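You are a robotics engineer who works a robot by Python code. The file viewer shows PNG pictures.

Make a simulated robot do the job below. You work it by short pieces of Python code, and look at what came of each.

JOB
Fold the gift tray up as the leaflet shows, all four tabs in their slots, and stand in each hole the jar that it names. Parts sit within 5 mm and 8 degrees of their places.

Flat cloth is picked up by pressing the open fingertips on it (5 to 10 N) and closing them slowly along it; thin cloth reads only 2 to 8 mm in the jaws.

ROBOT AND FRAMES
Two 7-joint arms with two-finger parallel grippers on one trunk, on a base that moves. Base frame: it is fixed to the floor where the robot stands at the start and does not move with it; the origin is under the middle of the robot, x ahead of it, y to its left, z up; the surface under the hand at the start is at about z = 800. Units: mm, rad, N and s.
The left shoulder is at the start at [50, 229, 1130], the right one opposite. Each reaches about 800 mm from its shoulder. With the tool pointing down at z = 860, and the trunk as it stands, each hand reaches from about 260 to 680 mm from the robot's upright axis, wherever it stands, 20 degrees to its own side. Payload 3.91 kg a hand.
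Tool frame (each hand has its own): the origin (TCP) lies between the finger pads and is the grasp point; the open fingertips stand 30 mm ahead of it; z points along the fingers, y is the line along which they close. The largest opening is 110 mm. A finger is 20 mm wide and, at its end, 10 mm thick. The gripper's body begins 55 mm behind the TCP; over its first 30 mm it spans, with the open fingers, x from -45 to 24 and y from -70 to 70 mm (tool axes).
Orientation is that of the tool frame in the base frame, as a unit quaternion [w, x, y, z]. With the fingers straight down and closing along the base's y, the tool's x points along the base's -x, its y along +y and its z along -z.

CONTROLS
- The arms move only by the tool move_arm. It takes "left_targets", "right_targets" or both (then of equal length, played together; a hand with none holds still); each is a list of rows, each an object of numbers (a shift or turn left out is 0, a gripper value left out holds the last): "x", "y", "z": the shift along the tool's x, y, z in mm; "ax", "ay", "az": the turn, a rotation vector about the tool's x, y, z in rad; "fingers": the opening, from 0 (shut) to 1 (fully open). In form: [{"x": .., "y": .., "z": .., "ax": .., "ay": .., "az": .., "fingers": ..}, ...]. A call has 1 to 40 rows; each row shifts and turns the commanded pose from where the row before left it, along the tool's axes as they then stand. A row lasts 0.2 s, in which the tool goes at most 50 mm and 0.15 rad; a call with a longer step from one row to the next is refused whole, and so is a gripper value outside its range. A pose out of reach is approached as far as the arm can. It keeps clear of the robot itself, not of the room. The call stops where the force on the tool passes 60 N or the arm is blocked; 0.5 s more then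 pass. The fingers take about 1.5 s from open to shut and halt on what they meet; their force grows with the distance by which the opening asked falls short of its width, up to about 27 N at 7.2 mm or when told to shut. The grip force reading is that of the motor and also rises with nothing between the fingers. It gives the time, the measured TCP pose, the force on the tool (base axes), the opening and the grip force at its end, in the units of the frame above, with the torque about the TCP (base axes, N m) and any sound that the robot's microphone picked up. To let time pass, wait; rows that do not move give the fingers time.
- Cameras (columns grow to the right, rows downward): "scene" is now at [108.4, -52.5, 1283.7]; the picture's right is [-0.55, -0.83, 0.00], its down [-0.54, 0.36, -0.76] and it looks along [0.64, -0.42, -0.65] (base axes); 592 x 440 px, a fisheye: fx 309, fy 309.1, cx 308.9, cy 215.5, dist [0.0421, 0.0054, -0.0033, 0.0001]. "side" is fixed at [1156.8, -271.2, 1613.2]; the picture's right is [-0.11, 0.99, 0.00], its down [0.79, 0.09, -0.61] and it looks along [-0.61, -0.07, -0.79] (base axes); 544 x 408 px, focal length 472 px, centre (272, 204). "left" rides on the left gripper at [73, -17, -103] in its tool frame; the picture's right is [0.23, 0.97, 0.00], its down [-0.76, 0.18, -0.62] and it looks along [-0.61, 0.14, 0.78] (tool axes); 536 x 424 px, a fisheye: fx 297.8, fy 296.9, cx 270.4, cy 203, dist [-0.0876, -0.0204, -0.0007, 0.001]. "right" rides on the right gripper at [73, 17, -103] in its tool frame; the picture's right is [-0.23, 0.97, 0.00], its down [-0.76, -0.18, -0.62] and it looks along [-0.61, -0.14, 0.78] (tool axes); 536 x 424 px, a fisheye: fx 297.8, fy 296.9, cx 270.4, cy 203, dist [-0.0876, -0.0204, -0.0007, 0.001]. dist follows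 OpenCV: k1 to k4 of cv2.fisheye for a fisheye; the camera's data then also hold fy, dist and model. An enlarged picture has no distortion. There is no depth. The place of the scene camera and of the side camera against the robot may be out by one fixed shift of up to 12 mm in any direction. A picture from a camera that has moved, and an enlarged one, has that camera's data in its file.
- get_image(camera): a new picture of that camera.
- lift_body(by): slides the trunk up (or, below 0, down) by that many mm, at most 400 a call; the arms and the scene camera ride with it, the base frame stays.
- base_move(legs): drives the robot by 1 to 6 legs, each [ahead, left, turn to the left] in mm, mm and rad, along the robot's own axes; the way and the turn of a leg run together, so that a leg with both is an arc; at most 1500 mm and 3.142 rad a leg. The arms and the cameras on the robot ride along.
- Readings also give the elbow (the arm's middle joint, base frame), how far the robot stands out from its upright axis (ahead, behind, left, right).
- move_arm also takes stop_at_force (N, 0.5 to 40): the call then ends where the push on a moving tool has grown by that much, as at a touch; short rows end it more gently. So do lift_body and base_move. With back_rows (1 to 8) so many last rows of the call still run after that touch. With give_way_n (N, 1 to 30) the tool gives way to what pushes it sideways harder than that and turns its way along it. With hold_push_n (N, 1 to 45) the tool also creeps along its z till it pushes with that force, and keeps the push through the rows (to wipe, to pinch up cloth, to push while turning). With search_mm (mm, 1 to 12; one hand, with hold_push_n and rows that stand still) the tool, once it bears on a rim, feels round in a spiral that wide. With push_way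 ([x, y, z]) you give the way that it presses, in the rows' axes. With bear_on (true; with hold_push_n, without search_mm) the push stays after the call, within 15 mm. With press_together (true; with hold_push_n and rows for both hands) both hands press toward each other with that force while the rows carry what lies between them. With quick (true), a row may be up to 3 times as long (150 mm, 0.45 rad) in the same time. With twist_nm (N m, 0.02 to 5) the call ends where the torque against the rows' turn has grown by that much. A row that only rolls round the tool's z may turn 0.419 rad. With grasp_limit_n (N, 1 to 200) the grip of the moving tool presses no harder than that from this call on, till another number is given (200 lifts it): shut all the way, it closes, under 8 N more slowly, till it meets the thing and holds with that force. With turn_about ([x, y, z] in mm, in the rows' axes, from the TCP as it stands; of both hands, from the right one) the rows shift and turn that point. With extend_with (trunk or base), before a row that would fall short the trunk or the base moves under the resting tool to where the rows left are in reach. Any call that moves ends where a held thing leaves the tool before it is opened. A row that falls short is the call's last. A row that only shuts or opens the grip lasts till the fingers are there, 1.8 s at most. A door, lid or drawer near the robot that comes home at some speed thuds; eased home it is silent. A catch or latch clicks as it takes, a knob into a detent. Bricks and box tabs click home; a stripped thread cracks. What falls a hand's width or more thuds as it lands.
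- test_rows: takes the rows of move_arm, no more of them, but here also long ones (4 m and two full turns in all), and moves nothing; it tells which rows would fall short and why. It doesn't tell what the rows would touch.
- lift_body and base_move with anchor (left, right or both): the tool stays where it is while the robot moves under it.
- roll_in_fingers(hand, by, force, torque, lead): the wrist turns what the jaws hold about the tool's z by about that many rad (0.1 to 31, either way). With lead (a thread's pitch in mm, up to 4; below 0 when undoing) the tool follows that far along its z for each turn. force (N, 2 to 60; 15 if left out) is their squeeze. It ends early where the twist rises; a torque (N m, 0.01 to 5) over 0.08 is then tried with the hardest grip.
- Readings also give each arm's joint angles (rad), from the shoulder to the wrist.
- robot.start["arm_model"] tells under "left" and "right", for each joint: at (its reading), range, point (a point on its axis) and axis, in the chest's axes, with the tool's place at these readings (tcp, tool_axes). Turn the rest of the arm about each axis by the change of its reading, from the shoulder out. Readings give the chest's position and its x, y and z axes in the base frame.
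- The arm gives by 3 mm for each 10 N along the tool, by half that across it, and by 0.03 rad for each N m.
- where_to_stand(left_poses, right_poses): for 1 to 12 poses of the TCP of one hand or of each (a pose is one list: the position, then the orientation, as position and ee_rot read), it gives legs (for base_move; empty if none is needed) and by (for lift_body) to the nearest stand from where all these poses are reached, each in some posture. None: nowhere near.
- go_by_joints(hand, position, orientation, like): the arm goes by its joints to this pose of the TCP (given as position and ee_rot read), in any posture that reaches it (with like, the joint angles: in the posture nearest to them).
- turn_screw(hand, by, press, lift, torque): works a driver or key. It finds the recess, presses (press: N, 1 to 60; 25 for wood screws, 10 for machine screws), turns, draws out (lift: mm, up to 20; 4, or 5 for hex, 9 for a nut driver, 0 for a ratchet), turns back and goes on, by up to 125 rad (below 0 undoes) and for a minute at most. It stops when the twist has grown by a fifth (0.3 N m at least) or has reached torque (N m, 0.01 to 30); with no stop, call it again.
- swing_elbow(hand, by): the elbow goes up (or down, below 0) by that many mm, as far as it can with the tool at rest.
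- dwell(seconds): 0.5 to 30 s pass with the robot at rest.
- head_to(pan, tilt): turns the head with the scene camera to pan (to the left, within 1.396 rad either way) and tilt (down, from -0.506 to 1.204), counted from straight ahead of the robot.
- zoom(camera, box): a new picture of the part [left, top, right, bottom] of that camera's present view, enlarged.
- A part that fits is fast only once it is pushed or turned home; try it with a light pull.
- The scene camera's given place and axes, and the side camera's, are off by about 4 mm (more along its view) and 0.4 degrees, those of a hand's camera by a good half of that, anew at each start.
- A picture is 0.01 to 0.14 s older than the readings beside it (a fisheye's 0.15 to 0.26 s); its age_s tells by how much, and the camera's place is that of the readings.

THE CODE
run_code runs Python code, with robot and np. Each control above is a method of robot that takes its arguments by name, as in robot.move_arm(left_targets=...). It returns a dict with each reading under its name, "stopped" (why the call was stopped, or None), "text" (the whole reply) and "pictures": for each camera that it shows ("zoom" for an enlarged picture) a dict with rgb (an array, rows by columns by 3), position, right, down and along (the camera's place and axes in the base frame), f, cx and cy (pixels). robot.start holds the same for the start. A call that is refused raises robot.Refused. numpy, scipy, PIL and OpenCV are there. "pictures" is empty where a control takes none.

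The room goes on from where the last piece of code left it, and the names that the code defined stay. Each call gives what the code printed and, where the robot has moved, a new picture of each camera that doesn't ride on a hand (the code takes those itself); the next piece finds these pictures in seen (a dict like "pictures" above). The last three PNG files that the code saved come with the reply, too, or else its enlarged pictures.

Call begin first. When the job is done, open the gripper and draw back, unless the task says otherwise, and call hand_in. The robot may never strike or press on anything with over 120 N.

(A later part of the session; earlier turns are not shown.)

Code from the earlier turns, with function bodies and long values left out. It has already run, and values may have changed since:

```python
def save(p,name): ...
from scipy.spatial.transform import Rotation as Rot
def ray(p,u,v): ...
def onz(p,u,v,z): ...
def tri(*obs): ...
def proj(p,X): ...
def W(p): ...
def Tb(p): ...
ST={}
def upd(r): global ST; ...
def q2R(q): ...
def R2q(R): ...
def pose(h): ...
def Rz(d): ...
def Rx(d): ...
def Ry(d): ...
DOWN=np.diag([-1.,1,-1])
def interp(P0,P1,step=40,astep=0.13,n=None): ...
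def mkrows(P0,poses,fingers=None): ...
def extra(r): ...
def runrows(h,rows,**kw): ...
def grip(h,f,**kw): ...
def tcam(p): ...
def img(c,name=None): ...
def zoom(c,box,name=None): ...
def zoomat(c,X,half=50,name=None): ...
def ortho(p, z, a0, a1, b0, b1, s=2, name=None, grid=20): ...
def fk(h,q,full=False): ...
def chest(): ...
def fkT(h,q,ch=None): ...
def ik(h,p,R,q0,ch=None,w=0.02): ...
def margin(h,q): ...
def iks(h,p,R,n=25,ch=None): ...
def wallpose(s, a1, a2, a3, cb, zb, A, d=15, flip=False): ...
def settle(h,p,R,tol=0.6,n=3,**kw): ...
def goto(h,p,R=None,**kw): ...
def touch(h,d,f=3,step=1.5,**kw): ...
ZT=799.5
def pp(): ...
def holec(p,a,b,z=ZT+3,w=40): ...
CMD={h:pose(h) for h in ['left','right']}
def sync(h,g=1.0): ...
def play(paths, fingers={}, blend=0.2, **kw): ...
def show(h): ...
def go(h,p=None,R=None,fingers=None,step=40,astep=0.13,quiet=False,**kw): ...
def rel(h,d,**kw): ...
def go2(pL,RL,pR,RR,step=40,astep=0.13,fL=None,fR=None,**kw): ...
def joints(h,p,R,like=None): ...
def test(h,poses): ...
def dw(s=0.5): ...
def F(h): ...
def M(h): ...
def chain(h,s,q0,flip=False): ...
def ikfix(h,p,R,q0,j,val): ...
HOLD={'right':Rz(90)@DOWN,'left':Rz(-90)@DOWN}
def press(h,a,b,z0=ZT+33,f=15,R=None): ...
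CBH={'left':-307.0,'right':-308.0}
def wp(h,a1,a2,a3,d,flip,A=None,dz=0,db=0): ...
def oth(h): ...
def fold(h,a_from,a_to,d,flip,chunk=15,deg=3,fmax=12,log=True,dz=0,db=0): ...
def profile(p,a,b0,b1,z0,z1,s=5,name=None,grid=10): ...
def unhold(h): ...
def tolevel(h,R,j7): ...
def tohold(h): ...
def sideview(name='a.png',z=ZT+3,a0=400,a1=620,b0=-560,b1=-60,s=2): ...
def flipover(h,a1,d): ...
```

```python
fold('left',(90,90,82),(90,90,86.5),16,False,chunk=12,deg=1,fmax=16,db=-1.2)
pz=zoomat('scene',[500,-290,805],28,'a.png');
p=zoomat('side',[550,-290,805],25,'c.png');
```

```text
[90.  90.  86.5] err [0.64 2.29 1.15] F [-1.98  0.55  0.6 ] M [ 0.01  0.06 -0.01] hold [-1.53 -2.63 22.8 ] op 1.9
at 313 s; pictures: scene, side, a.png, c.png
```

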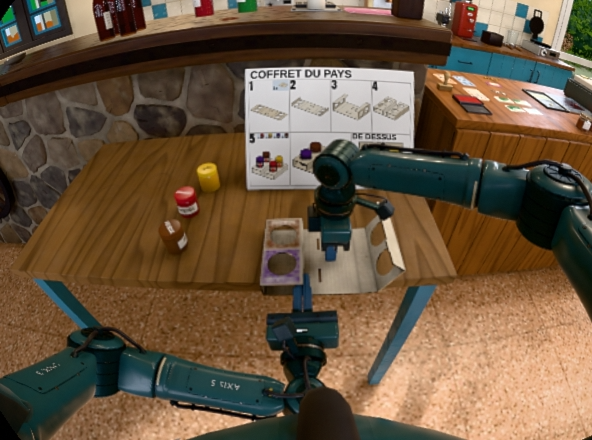

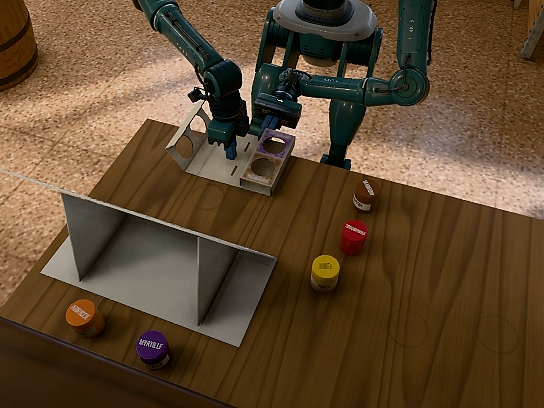

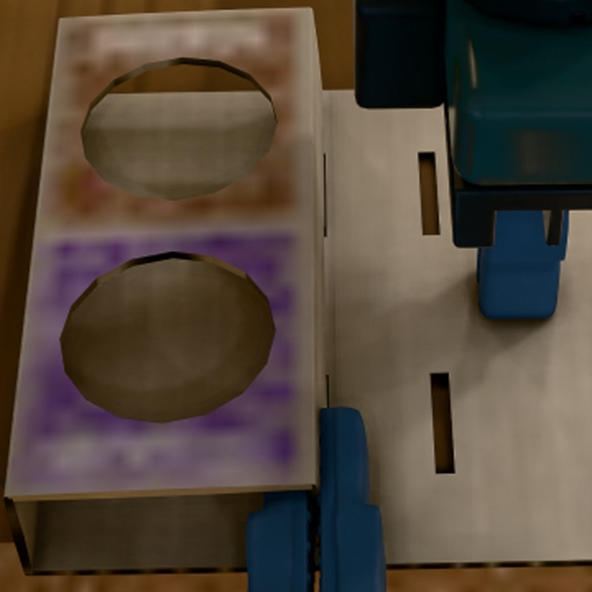

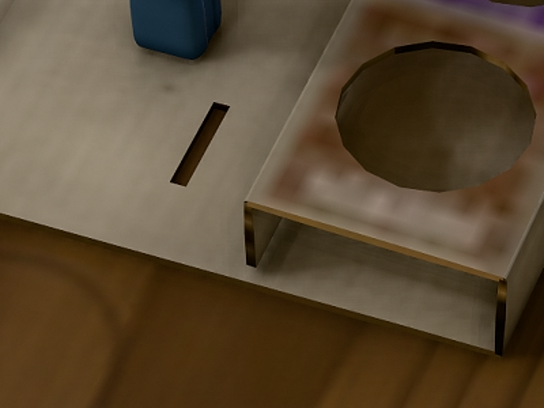

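```python
def lower(h,steps,fmax=12,roll=True):
    for i in range(steps):
        p,R=CMD[h];Rf=wp(h,90,90,90,16,False)[1]
        rv=Rot.from_matrix(R.T@Rf).as_rotvec();n=np.linalg.norm(rv);st=rv*min(1,np.radians(0.8)/max(n,1e-9))
        R1=R@Rot.from_rotvec(st).as_matrix()
        # keep the tab's tip (17.5 mm below the TCP) on its vertical
        tip=p-R[:,0]*17.5+[0,0,-1.0];p1=tip+R1[:,0]*17.5
        r=play({h:[(p1,R1)]*4},blend=0)
        print(CMD[h][0],'p',pose(h)[0],'F',F(h),'M',M(h),'hold',F(oth(h)),r['stopped'] or '',extra(r) or '')
        if r['stopped'] or F(h)[2]>fmax: break
lower('left',8,fmax=8)
pz=zoomat('scene',[500,-290,805],28,'a.png');
p=zoomat('side',[550,-290,805],25,'c.png');
```

```text
[ 418.   -289.43  820.36] p [ 418.23 -286.48  820.8 ] F [-2.72 -0.65  0.8 ] M [-0.03  0.09  0.01] hold [-0.45 -1.14 22.1 ]  
[ 418.   -289.68  819.37] p [ 417.65 -286.21  820.7 ] F [-2.7  -0.75  2.1 ] M [-0.05  0.07 -0.01] hold [-0.58 -1.89 21.9 ]  ['heard: click, click']
[ 418.   -289.92  818.38] p [ 418.01 -286.84  819.1 ] F [-2.14 -0.1   0.3 ] M [-0.08  0.11 -0.03] hold [ 0.42 -2.16 22.5 ]  
[ 418.   -290.17  817.38] p [ 418.11 -286.82  818.9 ] F [-3.27  0.35  3.8 ] M [-0.22  0.18 -0.02] hold [-0.38 -1.43 21.6 ]  
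[ 418.   -290.26  816.38] p [ 418.11 -286.82  818.9 ] F [0.17 0.14 3.2 ] M [-0.32 -0.19  0.01] hold [-1.08 -1.49 22.8 ]  
[ 418.   -290.26  815.38] p [ 418.11 -286.82  818.9 ] F [-0.97  0.18  8.7 ] M [-0.31 -0.02 -0.01] hold [ 0.89 -0.3  22.  ]
at 319 s; pictures: scene, side, a.png, c.png
```

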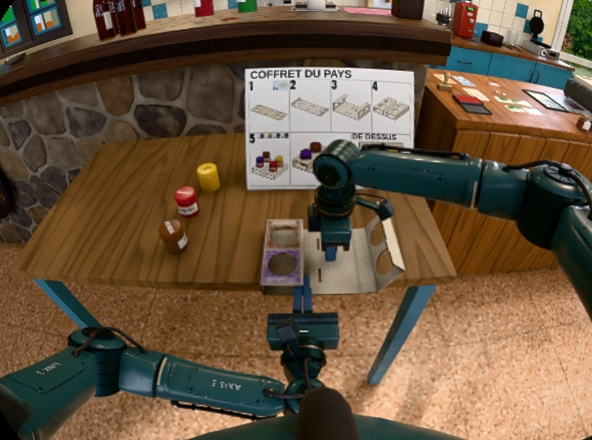

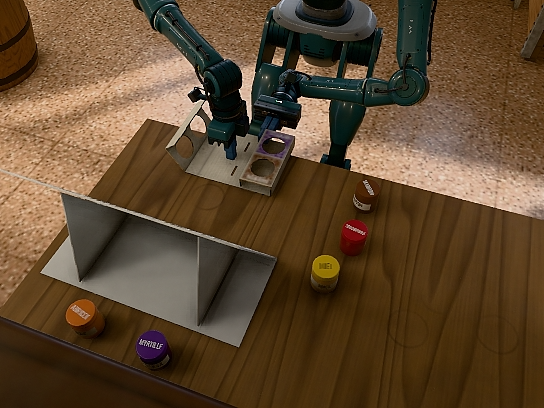

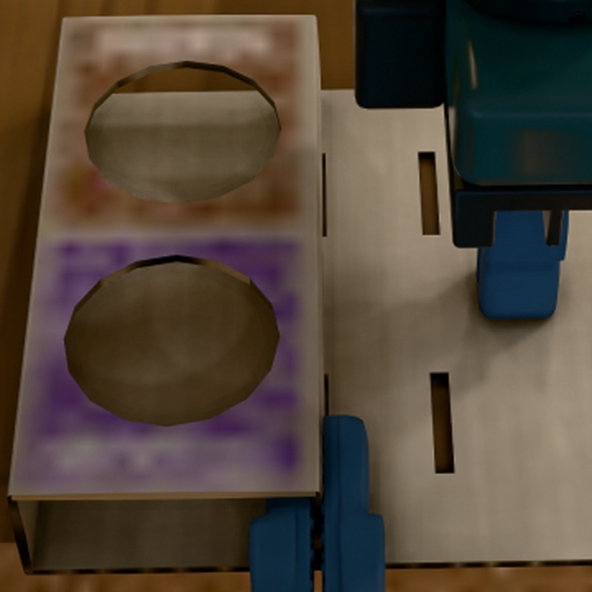

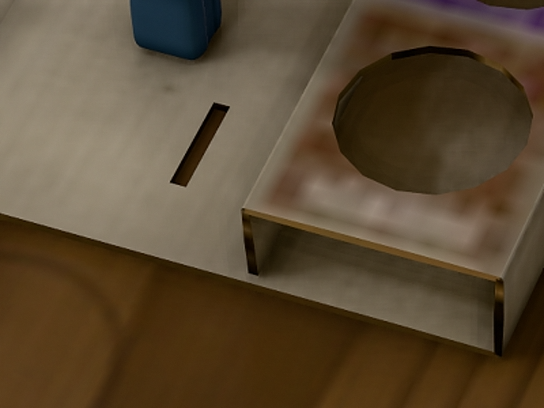

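```python
rel('left',[0,1,2],blend=0,quiet=True);dw();show('left')
grip('left',0.13);dw(1);show('left')
rel('left',[-45,0,0],step=8)
grip('left',0.9)
go('left',[375,-250,825],quiet=True)
pl=zoomat('left',[420,-252,815],110,'a.png')
profile(pl,420,-310,-200,785,850,8,'b.png')
p=zoomat('side',[550,-270,805],30,'c.png');
```

```text
left p [ 418.11 -286.82  818.9 ] cmd [ 418.   -289.26  817.38] x [-0.    0.01  1.  ] z [ 1. -0.  0.] F [-0.05 -0.63  2.8 ] M [-0.28 -0.17  0.  ] open 1.8 gf 26.8 
   q [ 0.68  0.3  -1.74  1.75 -0.92 -1.64 -1.36] stopped: None []
left p [ 417.06 -287.59  818.8 ] cmd [ 418.   -289.26  817.38] x [-0. -0.  1.] z [1. 0. 0.] F [ 0.19 -0.78  0.1 ] M [ 0.01 -0.01 -0.03] open 13.9 gf 0.0 
   q [ 0.68  0.3  -1.74  1.75 -0.92 -1.64 -1.37] stopped: None []
left p [ 374.32 -288.18  819.2 ] cmd [ 373.26 -289.04  817.74] x [0. 0. 1.] z [ 1.  0. -0.] F [ 0.29 -0.34  0.1 ] M [-0.02  0.01  0.  ] open 13.9 gf 0.0 
   q [ 0.63  0.3  -1.8   1.83 -0.98 -1.74 -1.41] stopped: None []
at 326 s; pictures: scene, side, a.png, b.png, c.png
```

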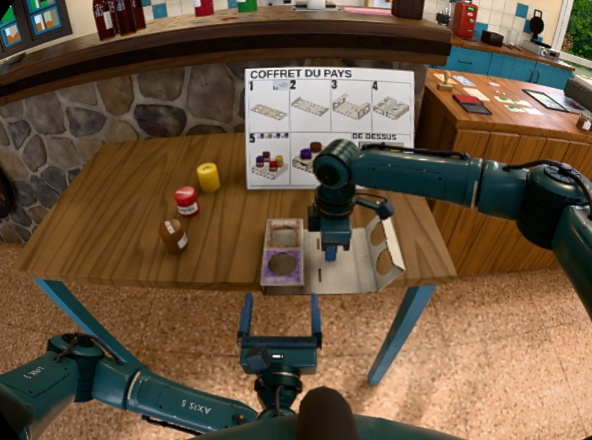

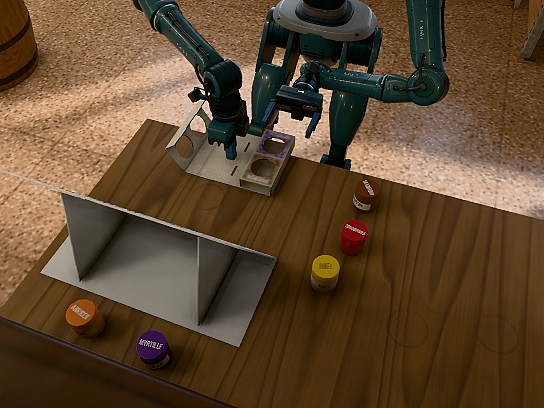

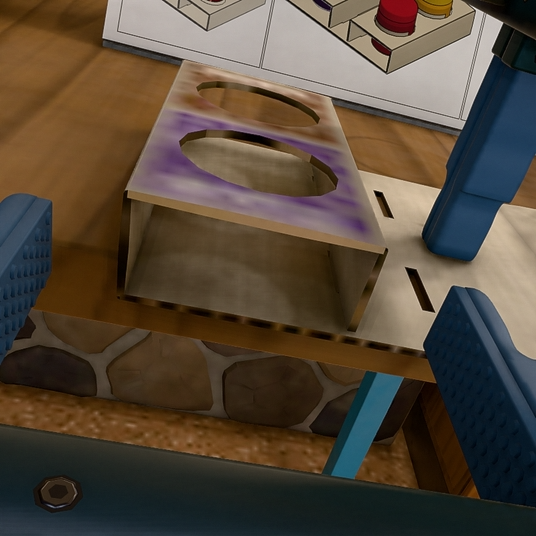

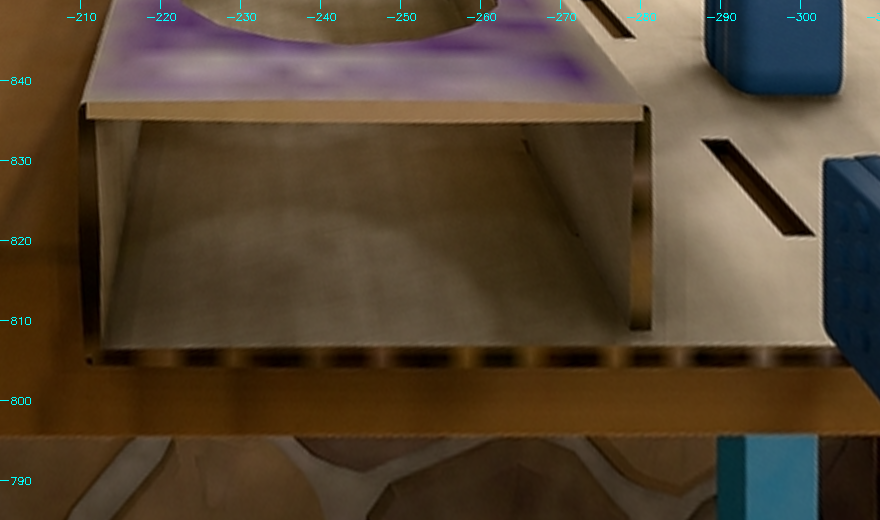

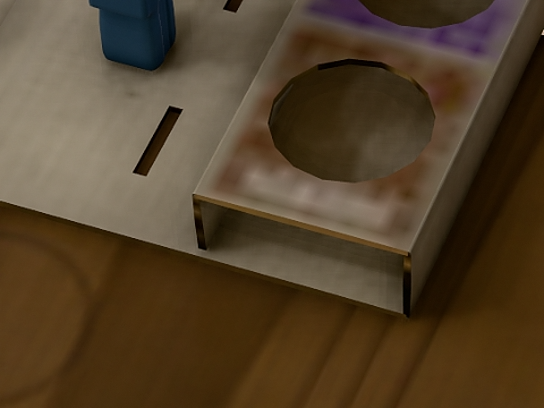

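```python
go('left',[375,-150,860],fingers=0.3,quiet=True)
unhold('right')
tohold('left')
tolevel('right',wp('right',86,60,0,16,False)[1],0.7)
go('left',[480,-220,1000],quiet=True);go('left',[538,-253,900],blend=0.4);dw()
ps=sideview('a.png',z=ZT+35,a0=400,a1=620,b0=-420,b1=-180,s=3)
pl=img('left');ortho(pl,ZT+35,440,620,-320,-180,4,'b.png',grid=10);
```

```text
right p [ 386.99 -535.45  999.4 ] cmd [ 385.8  -536.38  999.76] x [ 0.   -1.   -0.01] z [ 0.    0.01 -1.  ] F [ 1.14  0.38 -0.9 ] M [-0.04  0.02  0.02] open 0.1 gf 21.3 
   q [ 1.67  1.02 -1.5   2.05  1.7  -1.68 -0.56] stopped: None []
left p [ 399.85 -107.12 1000.4 ] cmd [ 400. -107. 1000.] x [0. 1. 0.] z [-0.  0. -1.] F [ 0.41 -0.42  0.6 ] M [-0.02  0.03 -0.01] open 0.0 gf 21.0 
   q [ 1.71  0.9  -1.55  2.03  1.71 -1.65 -0.41] stopped: None []
right p [ 385.56 -546.18  929.4 ] cmd [ 385. -547.  930.] x [ 0.   -0.83 -0.56] z [1. 0. 0.] F [0.13 0.75 0.2 ] M [ 0.04  0.03 -0.01] open 0.1 gf 21.5 
   q [-0.05  1.12 -0.79  2.4  -1.   -1.06  0.76] stopped: None []
left p [ 537.3  -252.55  899.5 ] cmd [ 537.72 -252.82  899.8 ] x [0. 1. 0.] z [-0.  0. -1.] F [-0.47 -0.63 -0.4 ] M [ 0.02 -0.05  0.03] open 0.0 gf 21.1 
   q [ 1.52  0.25 -1.64  1.21  1.56 -1.49 -0.59] stopped: None []
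at 345 s; pictures: scene, side, a.png, b.png
```

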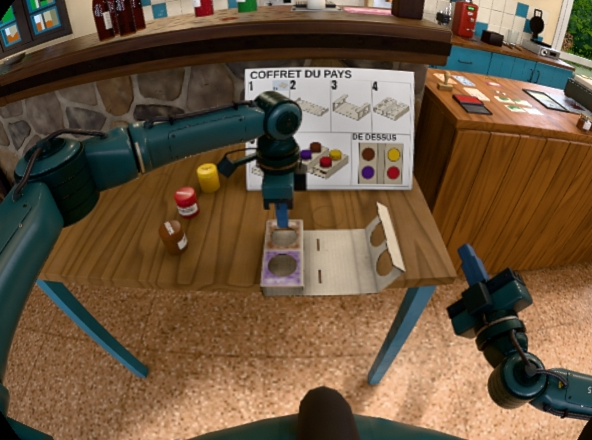

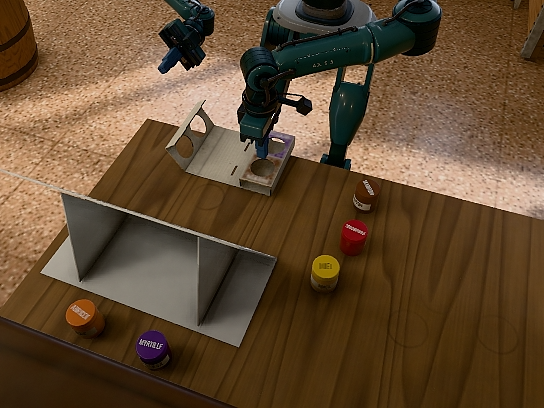

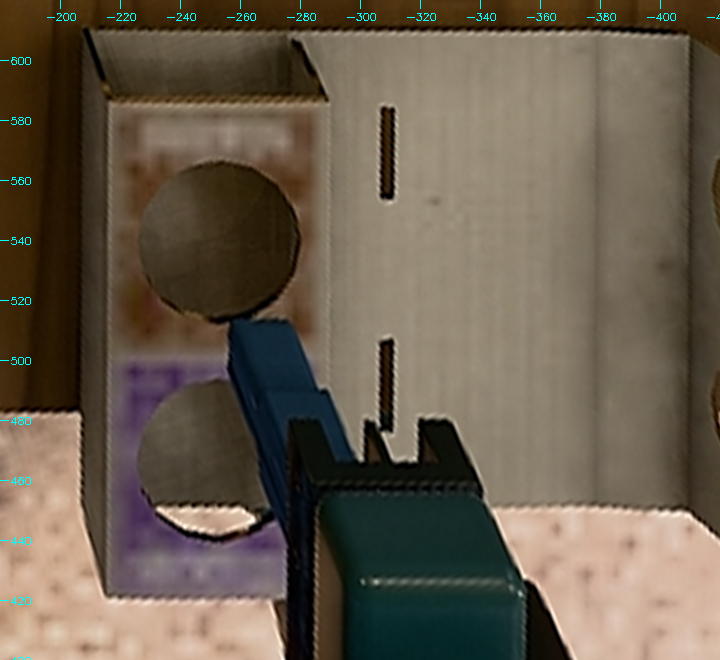

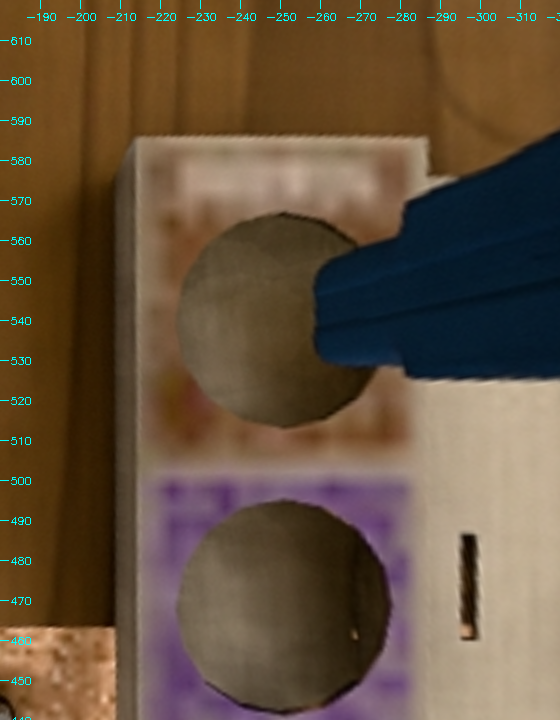

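```python
press('left',539.5,-252,f=24)
CBH['right']=-304.2
go('right',*wp('right',84,60,0,16,False,A=375,dz=30),fingers=0.22,quiet=True,blend=0.3)
go('right',*wp('right',84,60,0,16,False,A=375,dz=5),quiet=True,blend=0.3)
go('right',*wp('right',84,60,0,16,False,A=380),blend=0.3);dw()
pz=zoomat('scene',[440,-420,830],60,'a.png');
profile(pz,416,-500,-350,780,900,5,'b.png');
pr=zoomat('right',[425,-445,870],90);profile(pr,422,-500,-400,820,920,6,'c.png');
```

```text
left p [ 540.36 -252.43  833.1 ] cmd [ 539.5  -252.    818.86] x [-0.  1. -0.] z [ 0.01 -0.   -1.  ] F [-2.45  4.66 23.2 ] M [0.14 0.06 0.  ] open 0.0 gf 21.2 
   q [ 1.42  0.22 -1.71  1.13  1.5  -1.35 -0.62] stopped: None []
right p [ 381.87 -445.57  873.4 ] cmd [ 380.56 -446.43  872.77] x [-0.   -0.81 -0.59] z [ 1. -0.  0.] F [ 0.29  0.07 -0.4 ] M [-0.05 -0.03 -0.02] open 24.0 gf 0.1 
   q [-0.01  0.68 -0.97  2.2  -1.2  -1.07  0.59] stopped: None []
at 358 s; pictures: scene, side, a.png, b.png, c.png
```

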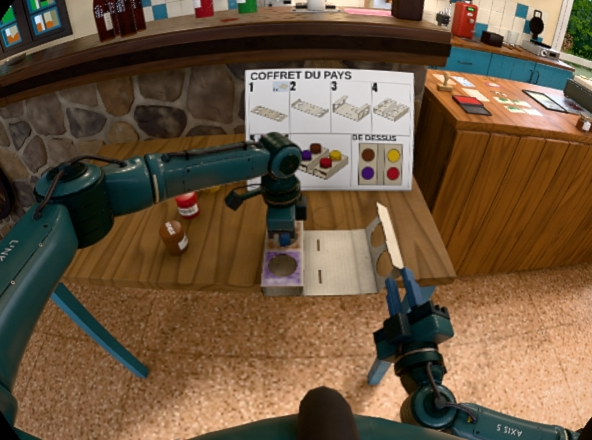

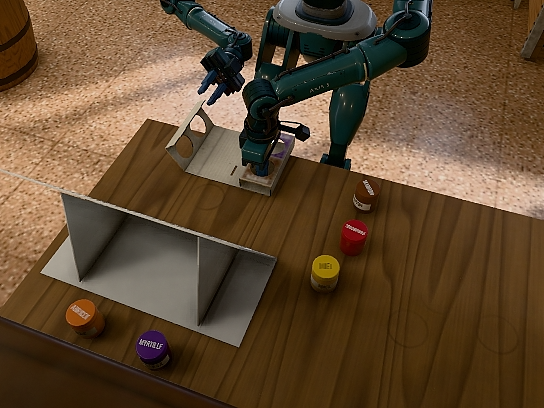

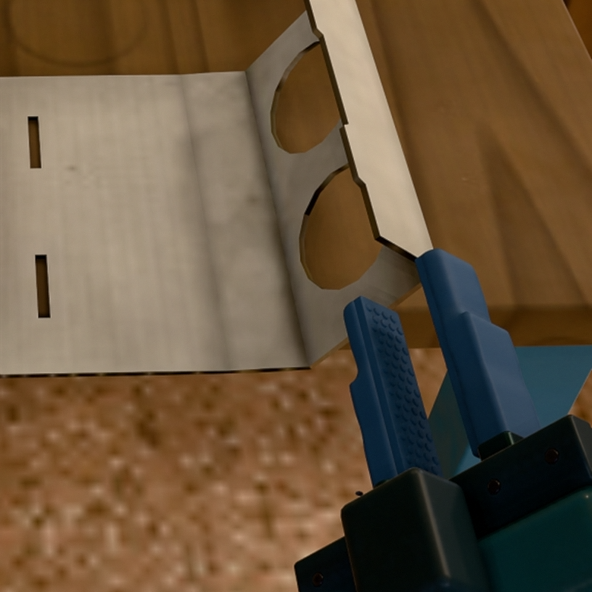

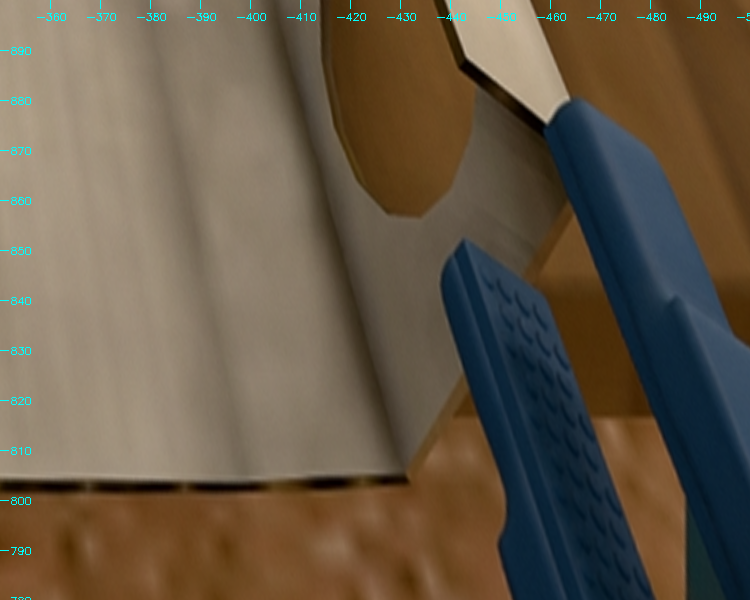

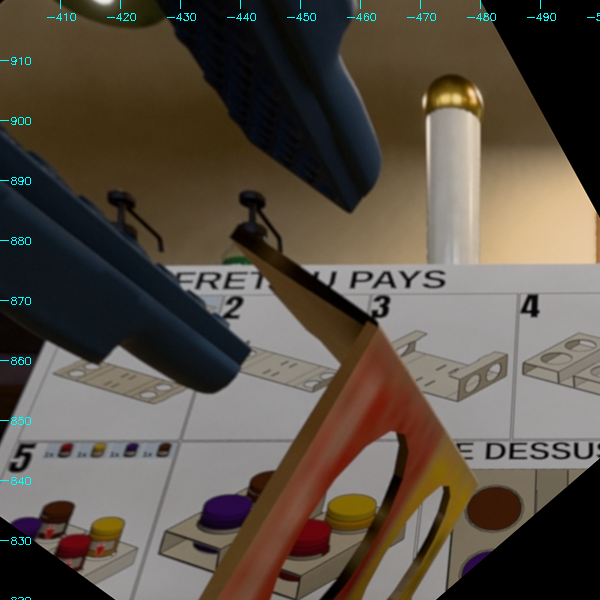

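```python
CBH['right']=-304.6
go('right',*wp('right',84,60,0,16,False),step=5,stop_at_force=4)
grip('right',0);dw();show('right')
pz=zoomat('scene',[440,-445,870],30,'a.png');
a=fold('right',(84,60,0),(90,90,10),16,False,chunk=12,deg=2.5,fmax=16)
if tuple(a)==(90,90,10):
    fold('right',(90,90,10),(90,90,82),16,False,chunk=12,deg=2.5,fmax=16)
pz=zoomat('scene',[500,-320,805],28,'b.png');
p=zoomat('side',[550,-320,805],25,'c.png');
```

```text
right p [ 418.3  -447.41  872.8 ] cmd [ 418.06 -447.25  872.56] x [-0.   -0.81 -0.59] z [ 1. -0.  0.] F [0.23 0.77 0.  ] M [-0.    0.02 -0.01] open 24.0 gf 0.1 
   q [ 0.07  0.65 -0.93  2.12 -1.12 -1.02  0.58] stopped: None []
right p [ 417.35 -448.15  873.9 ] cmd [ 418.06 -447.25  872.56] x [ 0.   -0.81 -0.59] z [ 1.   -0.    0.01] F [-0.86 -1.13  3.5 ] M [-0.04  0.06  0.03] open 1.8 gf 27.2 
   q [ 0.07  0.65 -0.93  2.12 -1.12 -1.02  0.58] stopped: None []
[85.5 67.5  2.5] err [-1.4  -0.94  0.39] F [ 0.42 -2.16  2.6 ] M [-0.06  0.01  0.01] hold [-0.75  3.11 22.3 ] op 1.8  
[87. 75.  5.] err [-2.08 -1.03 -0.1 ] F [ 1.11 -0.35  0.8 ] M [-0.03  0.02 -0.03] hold [-0.83  2.17 23.4 ] op 1.8  
[88.5 82.5  7.5] err [-1.43 -2.16 -0.3 ] F [-0.31 -2.54  1.8 ] M [-0.03  0.03  0.02] hold [-1.19  2.39 22.4 ] op 1.8  
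[90. 90. 10.] err [-2.01  1.12 -1.89] F [ 0.09 -0.39  0.9 ] M [ 0.01  0.05 -0.03] hold [-1.59  3.63 21.  ] op 1.8  
[90. 90. 22.] err [-1.    0.43 -0.87] F [ 0.3  -1.26 -2.  ] M [0.05 0.05 0.  ] hold [-0.65  2.72 22.5 ] op 1.8  
[90. 90. 34.] err [-2.1  -1.68 -0.39] F [ 1.27 -1.86 -1.9 ] M [ 0.05  0.   -0.24] hold [-2.05  3.41 22.1 ] op 1.8  
[90. 90. 46.] err [-1.69 -2.47  0.28] F [ 0.77 -2.8  -0.9 ] M [ 0.05 -0.02 -0.26] hold [-1.19  1.98 22.7 ] op 1.8  
[90. 90. 58.] err [-0.29 -0.01 -0.26] F [-0.12 -2.08 -0.6 ] M [ 0.05  0.07 -0.03] hold [-1.13  3.43 22.4 ] op 1.8  
[90. 90. 70.] err [-0.57 -0.29 -0.46] F [-2.26 -3.01  0.3 ] M [ 0.06  0.02 -0.22] hold [-0.58  2.43 21.9 ] op 1.8  
[90. 90. 82.] err [-0.35 -2.07  0.48] F [ 0.37 -1.56 -0.1 ] M [ 0.    0.04 -0.25] hold [-0.44  2.26 22.6 ] op 1.8
at 378 s; pictures: scene, side, a.png, b.png, c.png
```

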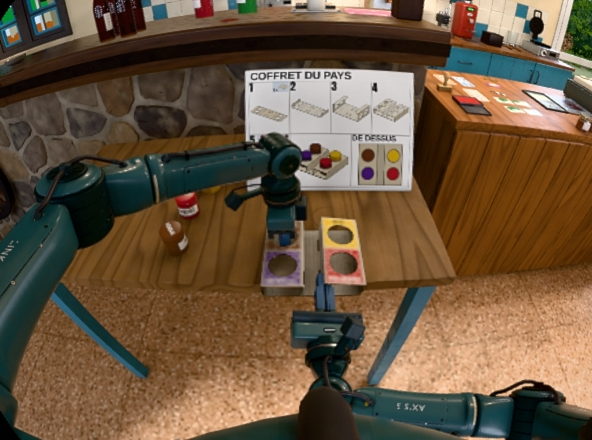

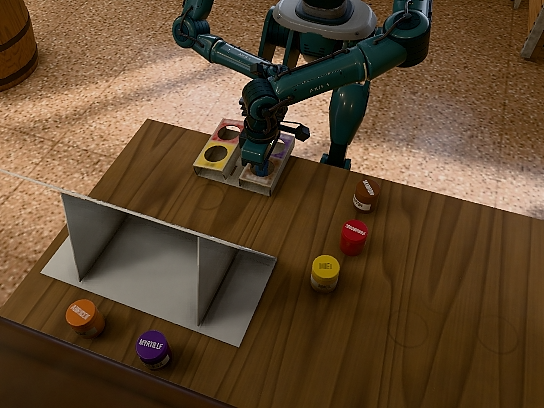

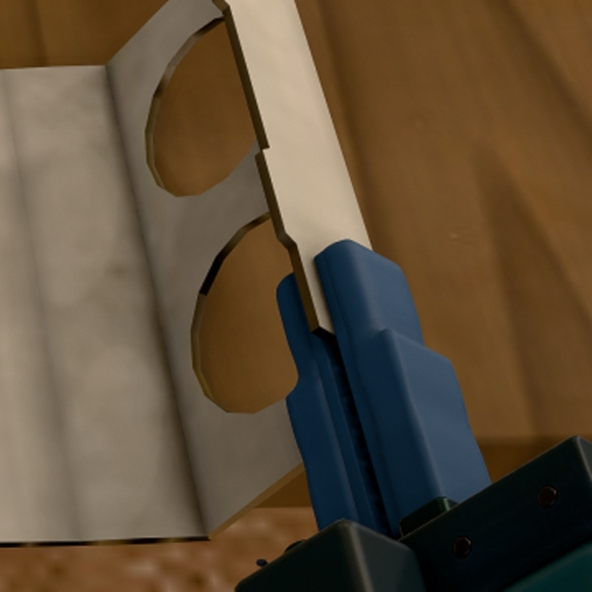

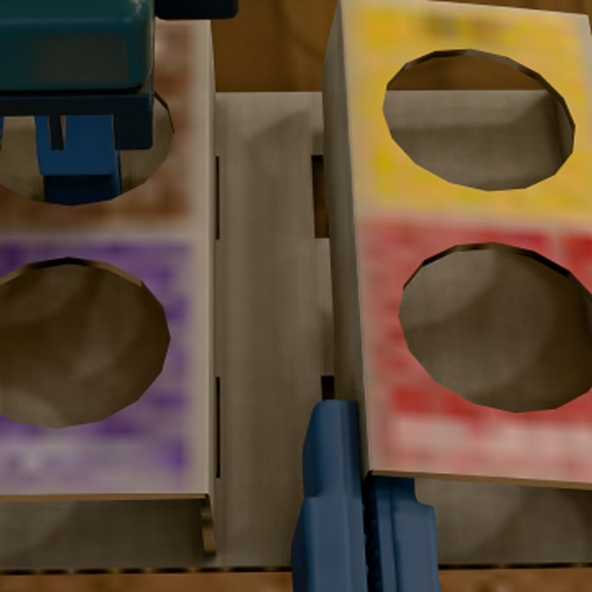

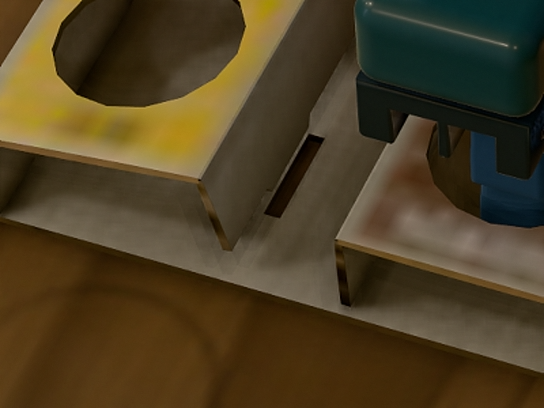

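```python
fold('right',(90,90,82),(90,90,86),16,False,chunk=12,deg=1,fmax=16,db=2.0)
pz=zoomat('scene',[500,-320,805],28,'b.png');
p=zoomat('side',[550,-320,805],25,'c.png');
```

```text
[90. 90. 86.] err [ 0.16 -0.55 -1.56] F [-0.31 -2.54  0.7 ] M [ 0.05  0.04 -0.22] hold [-1.31  2.05 21.5 ] op 1.8
at 380 s; pictures: scene, side, b.png, c.png
```

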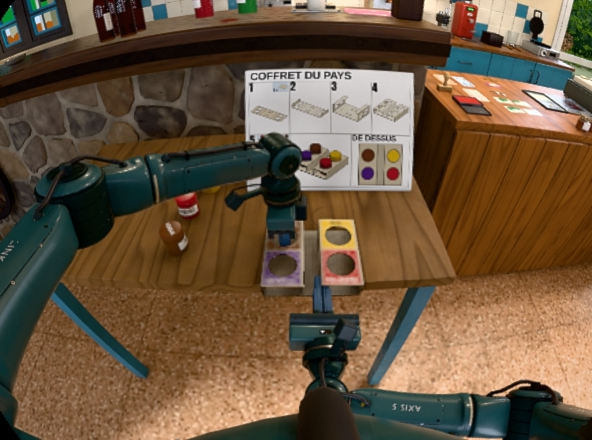

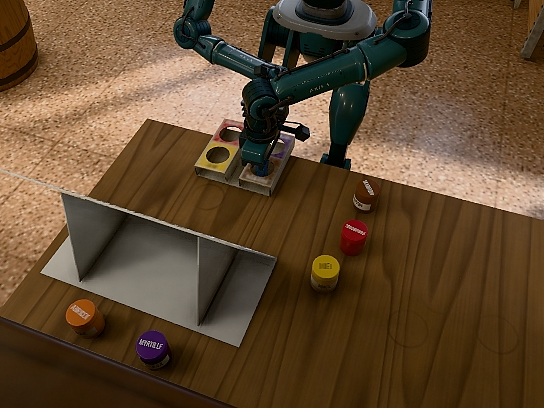

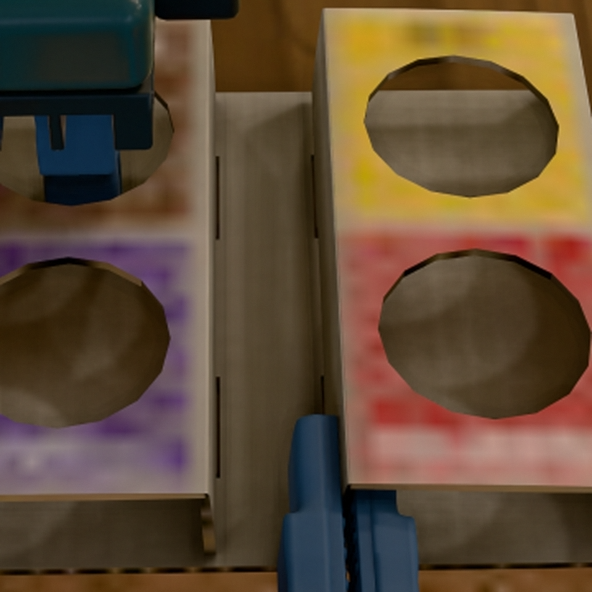

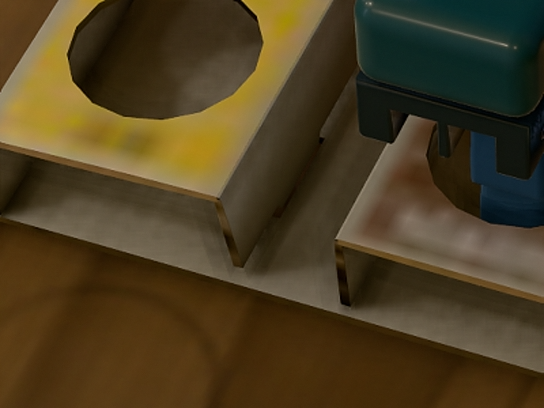

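```python
lower('right',9,fmax=7)
pz=zoomat('scene',[500,-320,805],28,'b.png');
p=zoomat('side',[550,-320,805],25,'c.png');
```

```text
[ 418.   -319.65  820.98] p [ 416.66 -320.18  820.6 ] F [-0.42 -0.41  1.3 ] M [ 0.01  0.06 -0.19] hold [-1.02  2.94 21.9 ]  
[ 418.   -319.4   819.99] p [ 416.65 -320.59  820.5 ] F [ 0.29  0.07 -0.4 ] M [ 0.04  0.02 -0.18] hold [-0.37  1.97 22.2 ]  
[ 418.   -319.16  819.  ] p [ 416.89 -320.74  817.8 ] F [-2.26 -0.85  0.4 ] M [ 0.1   0.05 -0.1 ] hold [-0.42  2.16 22.6 ]  ['heard: click, click']
[ 418.   -318.91  818.  ] p [ 416.97 -320.62  817.5 ] F [ 0.15 -2.33  0.3 ] M [ 0.08  0.08 -0.08] hold [ 0.38  1.84 21.6 ]  
[ 418.   -318.67  817.01] p [ 417.67 -320.55  818.  ] F [-0.29 -2.64 -0.3 ] M [ 0.12  0.08 -0.22] hold [-0.31  3.01 23.  ]  
[ 418.   -318.67  816.01] p [ 417.67 -320.55  817.9 ] F [-0.9  -2.68  2.4 ] M [ 0.11  0.14 -0.21] hold [-0.17  2.84 22.4 ]  
[ 418.   -318.67  815.01] p [ 417.67 -320.55  817.9 ] F [ 0.11 -1.72  4.8 ] M [ 0.09  0.2  -0.18] hold [-0.11  1.72 22.3 ]  
[ 418.   -318.67  814.01] p [ 417.67 -320.55  817.9 ] F [ 1.44 -1.71  4.3 ] M [ 0.11  0.15 -0.19] hold [-1.43  2.95 22.  ]  
[ 418.   -318.67  813.01] p [ 417.67 -320.55  817.9 ] F [ 0.6  -2.94  5.7 ] M [ 0.12  0.24 -0.21] hold [ 0.03  3.3  22.1 ]
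at 388 s; pictures: scene, side, b.png, c.png
```

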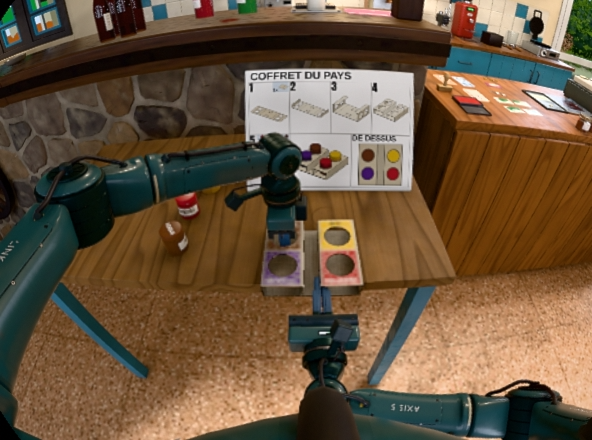

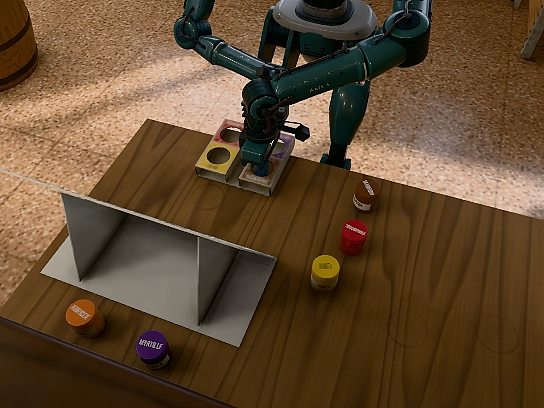

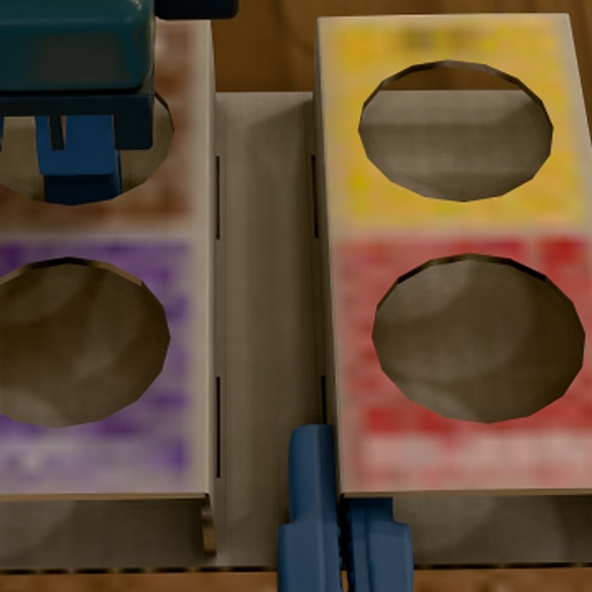

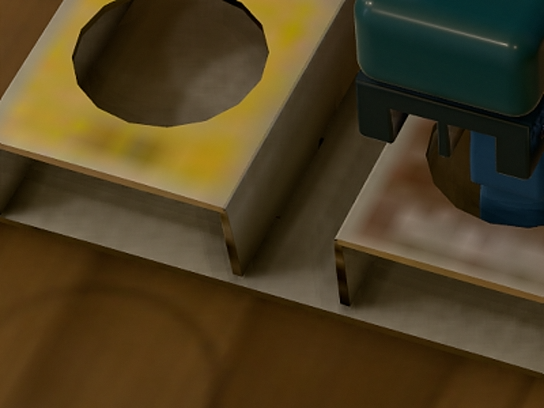

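```python
rel('right',[0,-1,4],blend=0,quiet=True);dw();show('right')
grip('right',0.12);dw(1);show('right')
rel('right',[-45,0,0],step=8)
grip('right',1.0)
unhold('left')
go('right',[375,-355,825],quiet=True);dw(1)
pl=zoomat('right',[420,-355,815],110,'a.png')
profile(pl,421,-410,-300,785,850,8,'b.png')
p=zoomat('side',[520,-305,815],65,'c.png');
```

```text
right p [ 417.67 -320.55  817.9 ] cmd [ 418.   -319.67  817.01] x [ 0.   -0.01  1.  ] z [ 1. -0. -0.] F [ 3.95 -0.59 -0.2 ] M [ 0.12  0.05 -0.22] open 1.8 gf 26.5 
   q [ 0.38  0.33 -1.4   1.75 -1.16 -1.34 -1.49] stopped: None []
right p [ 416.8  -320.76  818.2 ] cmd [ 418.   -319.67  817.01] x [-0.  0.  1.] z [1. 0. 0.] F [-0.85 -0.31  0.2 ] M [ 0.02  0.01 -0.02] open 13.0 gf 0.0 
   q [ 0.38  0.33 -1.4   1.75 -1.16 -1.34 -1.5 ] stopped: None []
right p [ 372.44 -320.62  816.5 ] cmd [ 372.89 -319.86  816.9 ] x [-0.  0.  1.] z [ 1. -0.  0.] F [-0.15 -0.24  0.3 ] M [-0.05 -0.    0.  ] open 13.0 gf 0.1 
   q [ 0.3   0.35 -1.45  1.82 -1.24 -1.41 -1.52] stopped: None []
left p [ 388.52  -76.62 1002.  ] cmd [ 386.41  -76.85 1000.8 ] x [-0.  1. -0.] z [ 0.01 -0.   -1.  ] F [ 0.07  0.12 -0.3 ] M [-0.01 -0.02 -0.01] open 0.0 gf 21.3 
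   q [ 1.68  1.01 -1.5   2.08  1.7  -1.68 -0.46] stopped: None []
at 400 s; pictures: scene, side, a.png, b.png, c.png
```

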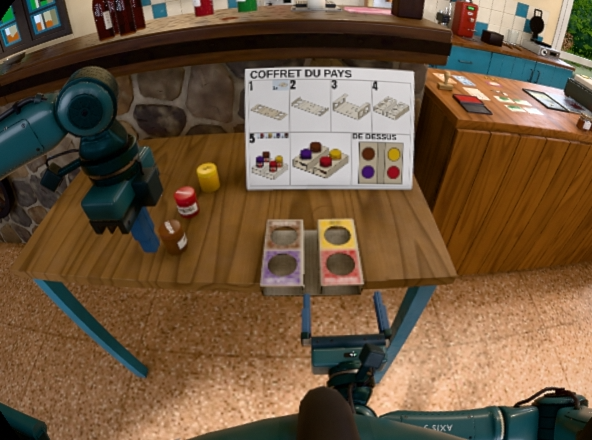

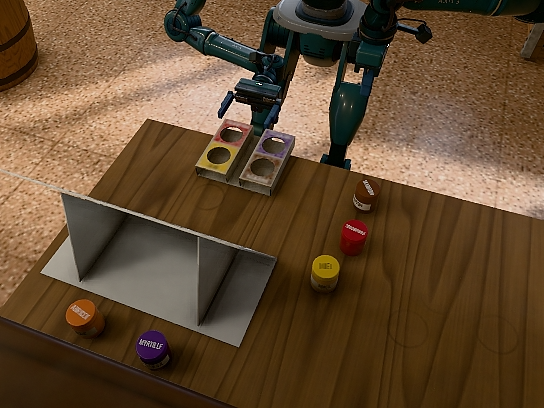

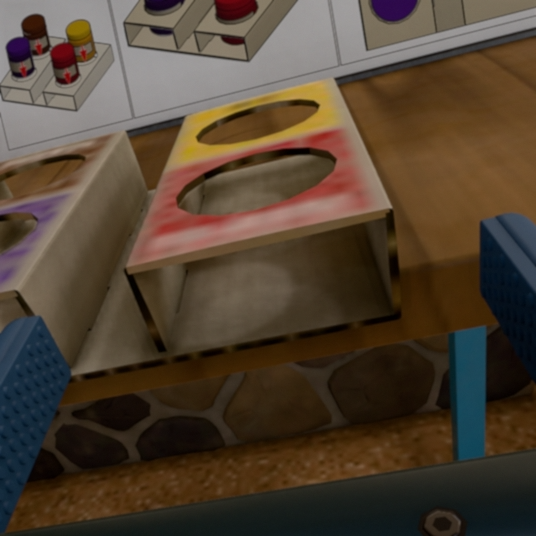

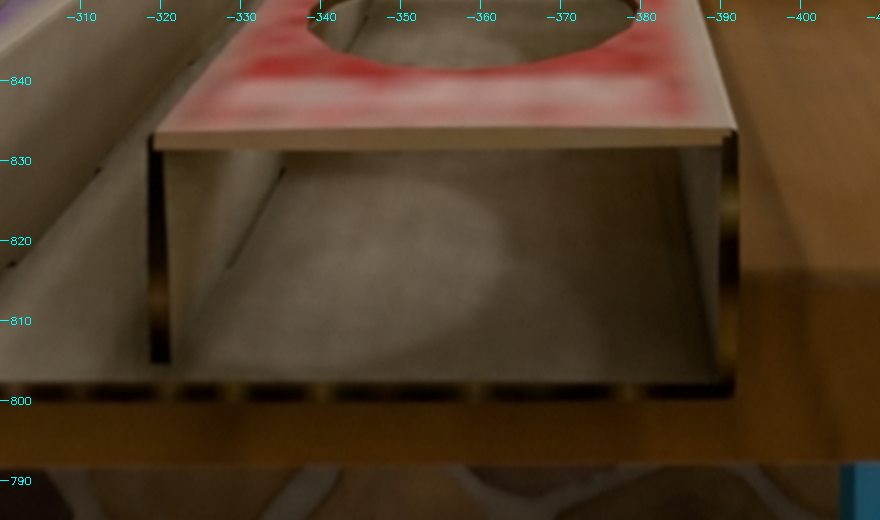

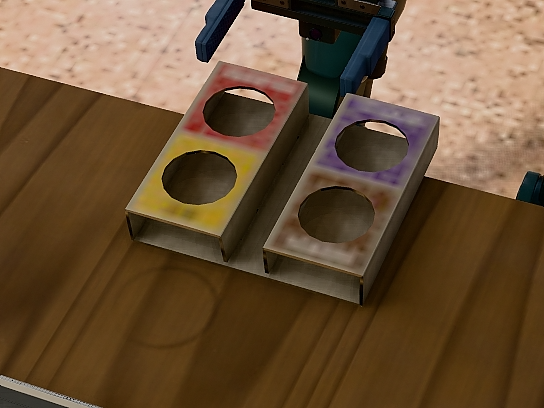

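```python
go('right',[375,-480,870],fingers=0.3,quiet=True)
tohold('right')
go('right',[385,-560,1000],quiet=True)
go('left',[395,-305,930],DOWN,fingers=1.0,quiet=True)
go('left',[398,-304.5,850],DOWN,step=20,blend=0.4)
go('left',[500,-304.5,850],DOWN,step=5,stop_at_force=8)
rel('left',[-10,0,0],quiet=True);rel('left',[0,0,90],step=30,blend=0.4)
```

```text
right p [ 399.6  -507.02  999.2 ] cmd [ 400. -507. 1000.] x [ 0. -1. -0.] z [-0.  0. -1.] F [-0.5   0.81 -0.1 ] M [-0.01  0.04  0.  ] open 0.1 gf 19.7 
   q [ 1.69  0.9  -1.53  1.99  1.7  -1.66 -0.5 ] stopped: None []
left p [ 396.75 -304.49  849.  ] cmd [ 397.5 -304.5  849.6] x [-1.    0.    0.01] z [-0.01 -0.   -1.  ] F [ 0.84 -1.34  0.3 ] M [-0.01 -0.   -0.03] open 110.0 gf 0.0 
   q [ 1.44  0.27 -1.71  1.71  1.43 -1.42  1.48] stopped: None []
left p [ 499.32 -304.65  848.9 ] cmd [ 499.86 -304.53  849.78] x [-1. -0. -0.] z [ 0. -0. -1.] F [-0.34 -0.29 -0.1 ] M [ 0.03 -0.01 -0.03] open 110.0 gf 0.0 
   q [ 1.44  0.16 -1.67  1.25  1.48 -1.41  1.14] stopped: None []
left p [ 490.32 -304.04  941.4 ] cmd [ 490.14 -304.18  940.68] x [-1. -0. -0.] z [ 0. -0. -1.] F [0.06 1.04 0.2 ] M [-0.02 -0.   -0.02] open 110.0 gf 0.0 
   q [ 1.58  0.2  -1.58  1.36  1.58 -1.55  1.19] stopped: None []
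at 420 s; pictures: scene, side
```

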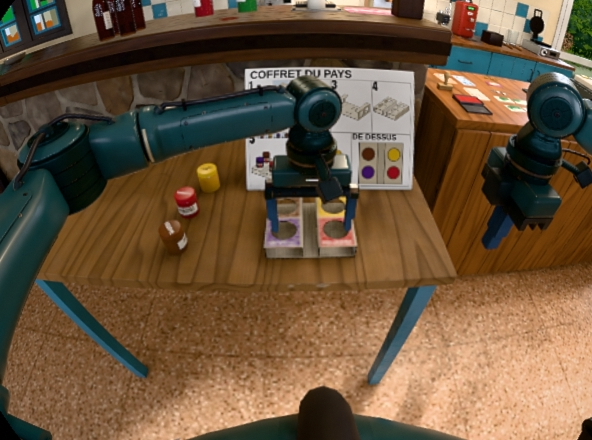

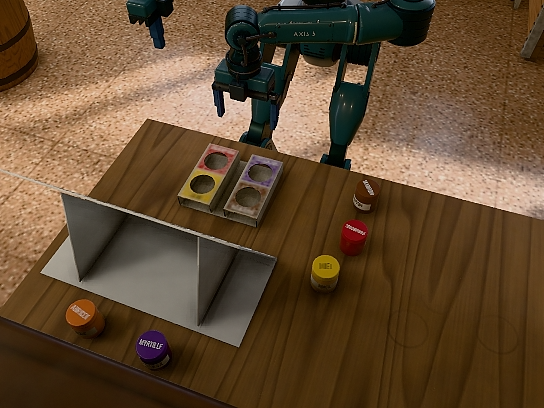

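```python
go('left',[450,-100,1050],DOWN,quiet=True)
go('right',[330,-620,1000],HOLD['right']@Rot.from_rotvec([0,0,0.6]).as_matrix(),fingers=1.0);dw(1)
pr=img('right','a.png')
profile(pr,0,-600,0,0,1200,0.6,'b.png',grid=100)
zs=zoom('side',[0,150,340,408],'c.png')
print(ST['stands out'])
```

```text
right p [ 329.95 -620.    999.6 ] cmd [ 329.99 -620.    999.92] x [-0.57 -0.82 -0.  ] z [-0.  0. -1.] F [ 0.49  0.12 -0.5 ] M [-0.   -0.03  0.01] open 102.2 gf 1.0 
   q [ 1.68  1.36 -1.48  2.2   1.71 -1.72 -0.14] stopped: None []
[497.0, 295.0, 503.0, 591.0]
at 424 s; pictures: scene, side, a.png, b.png, c.png
```

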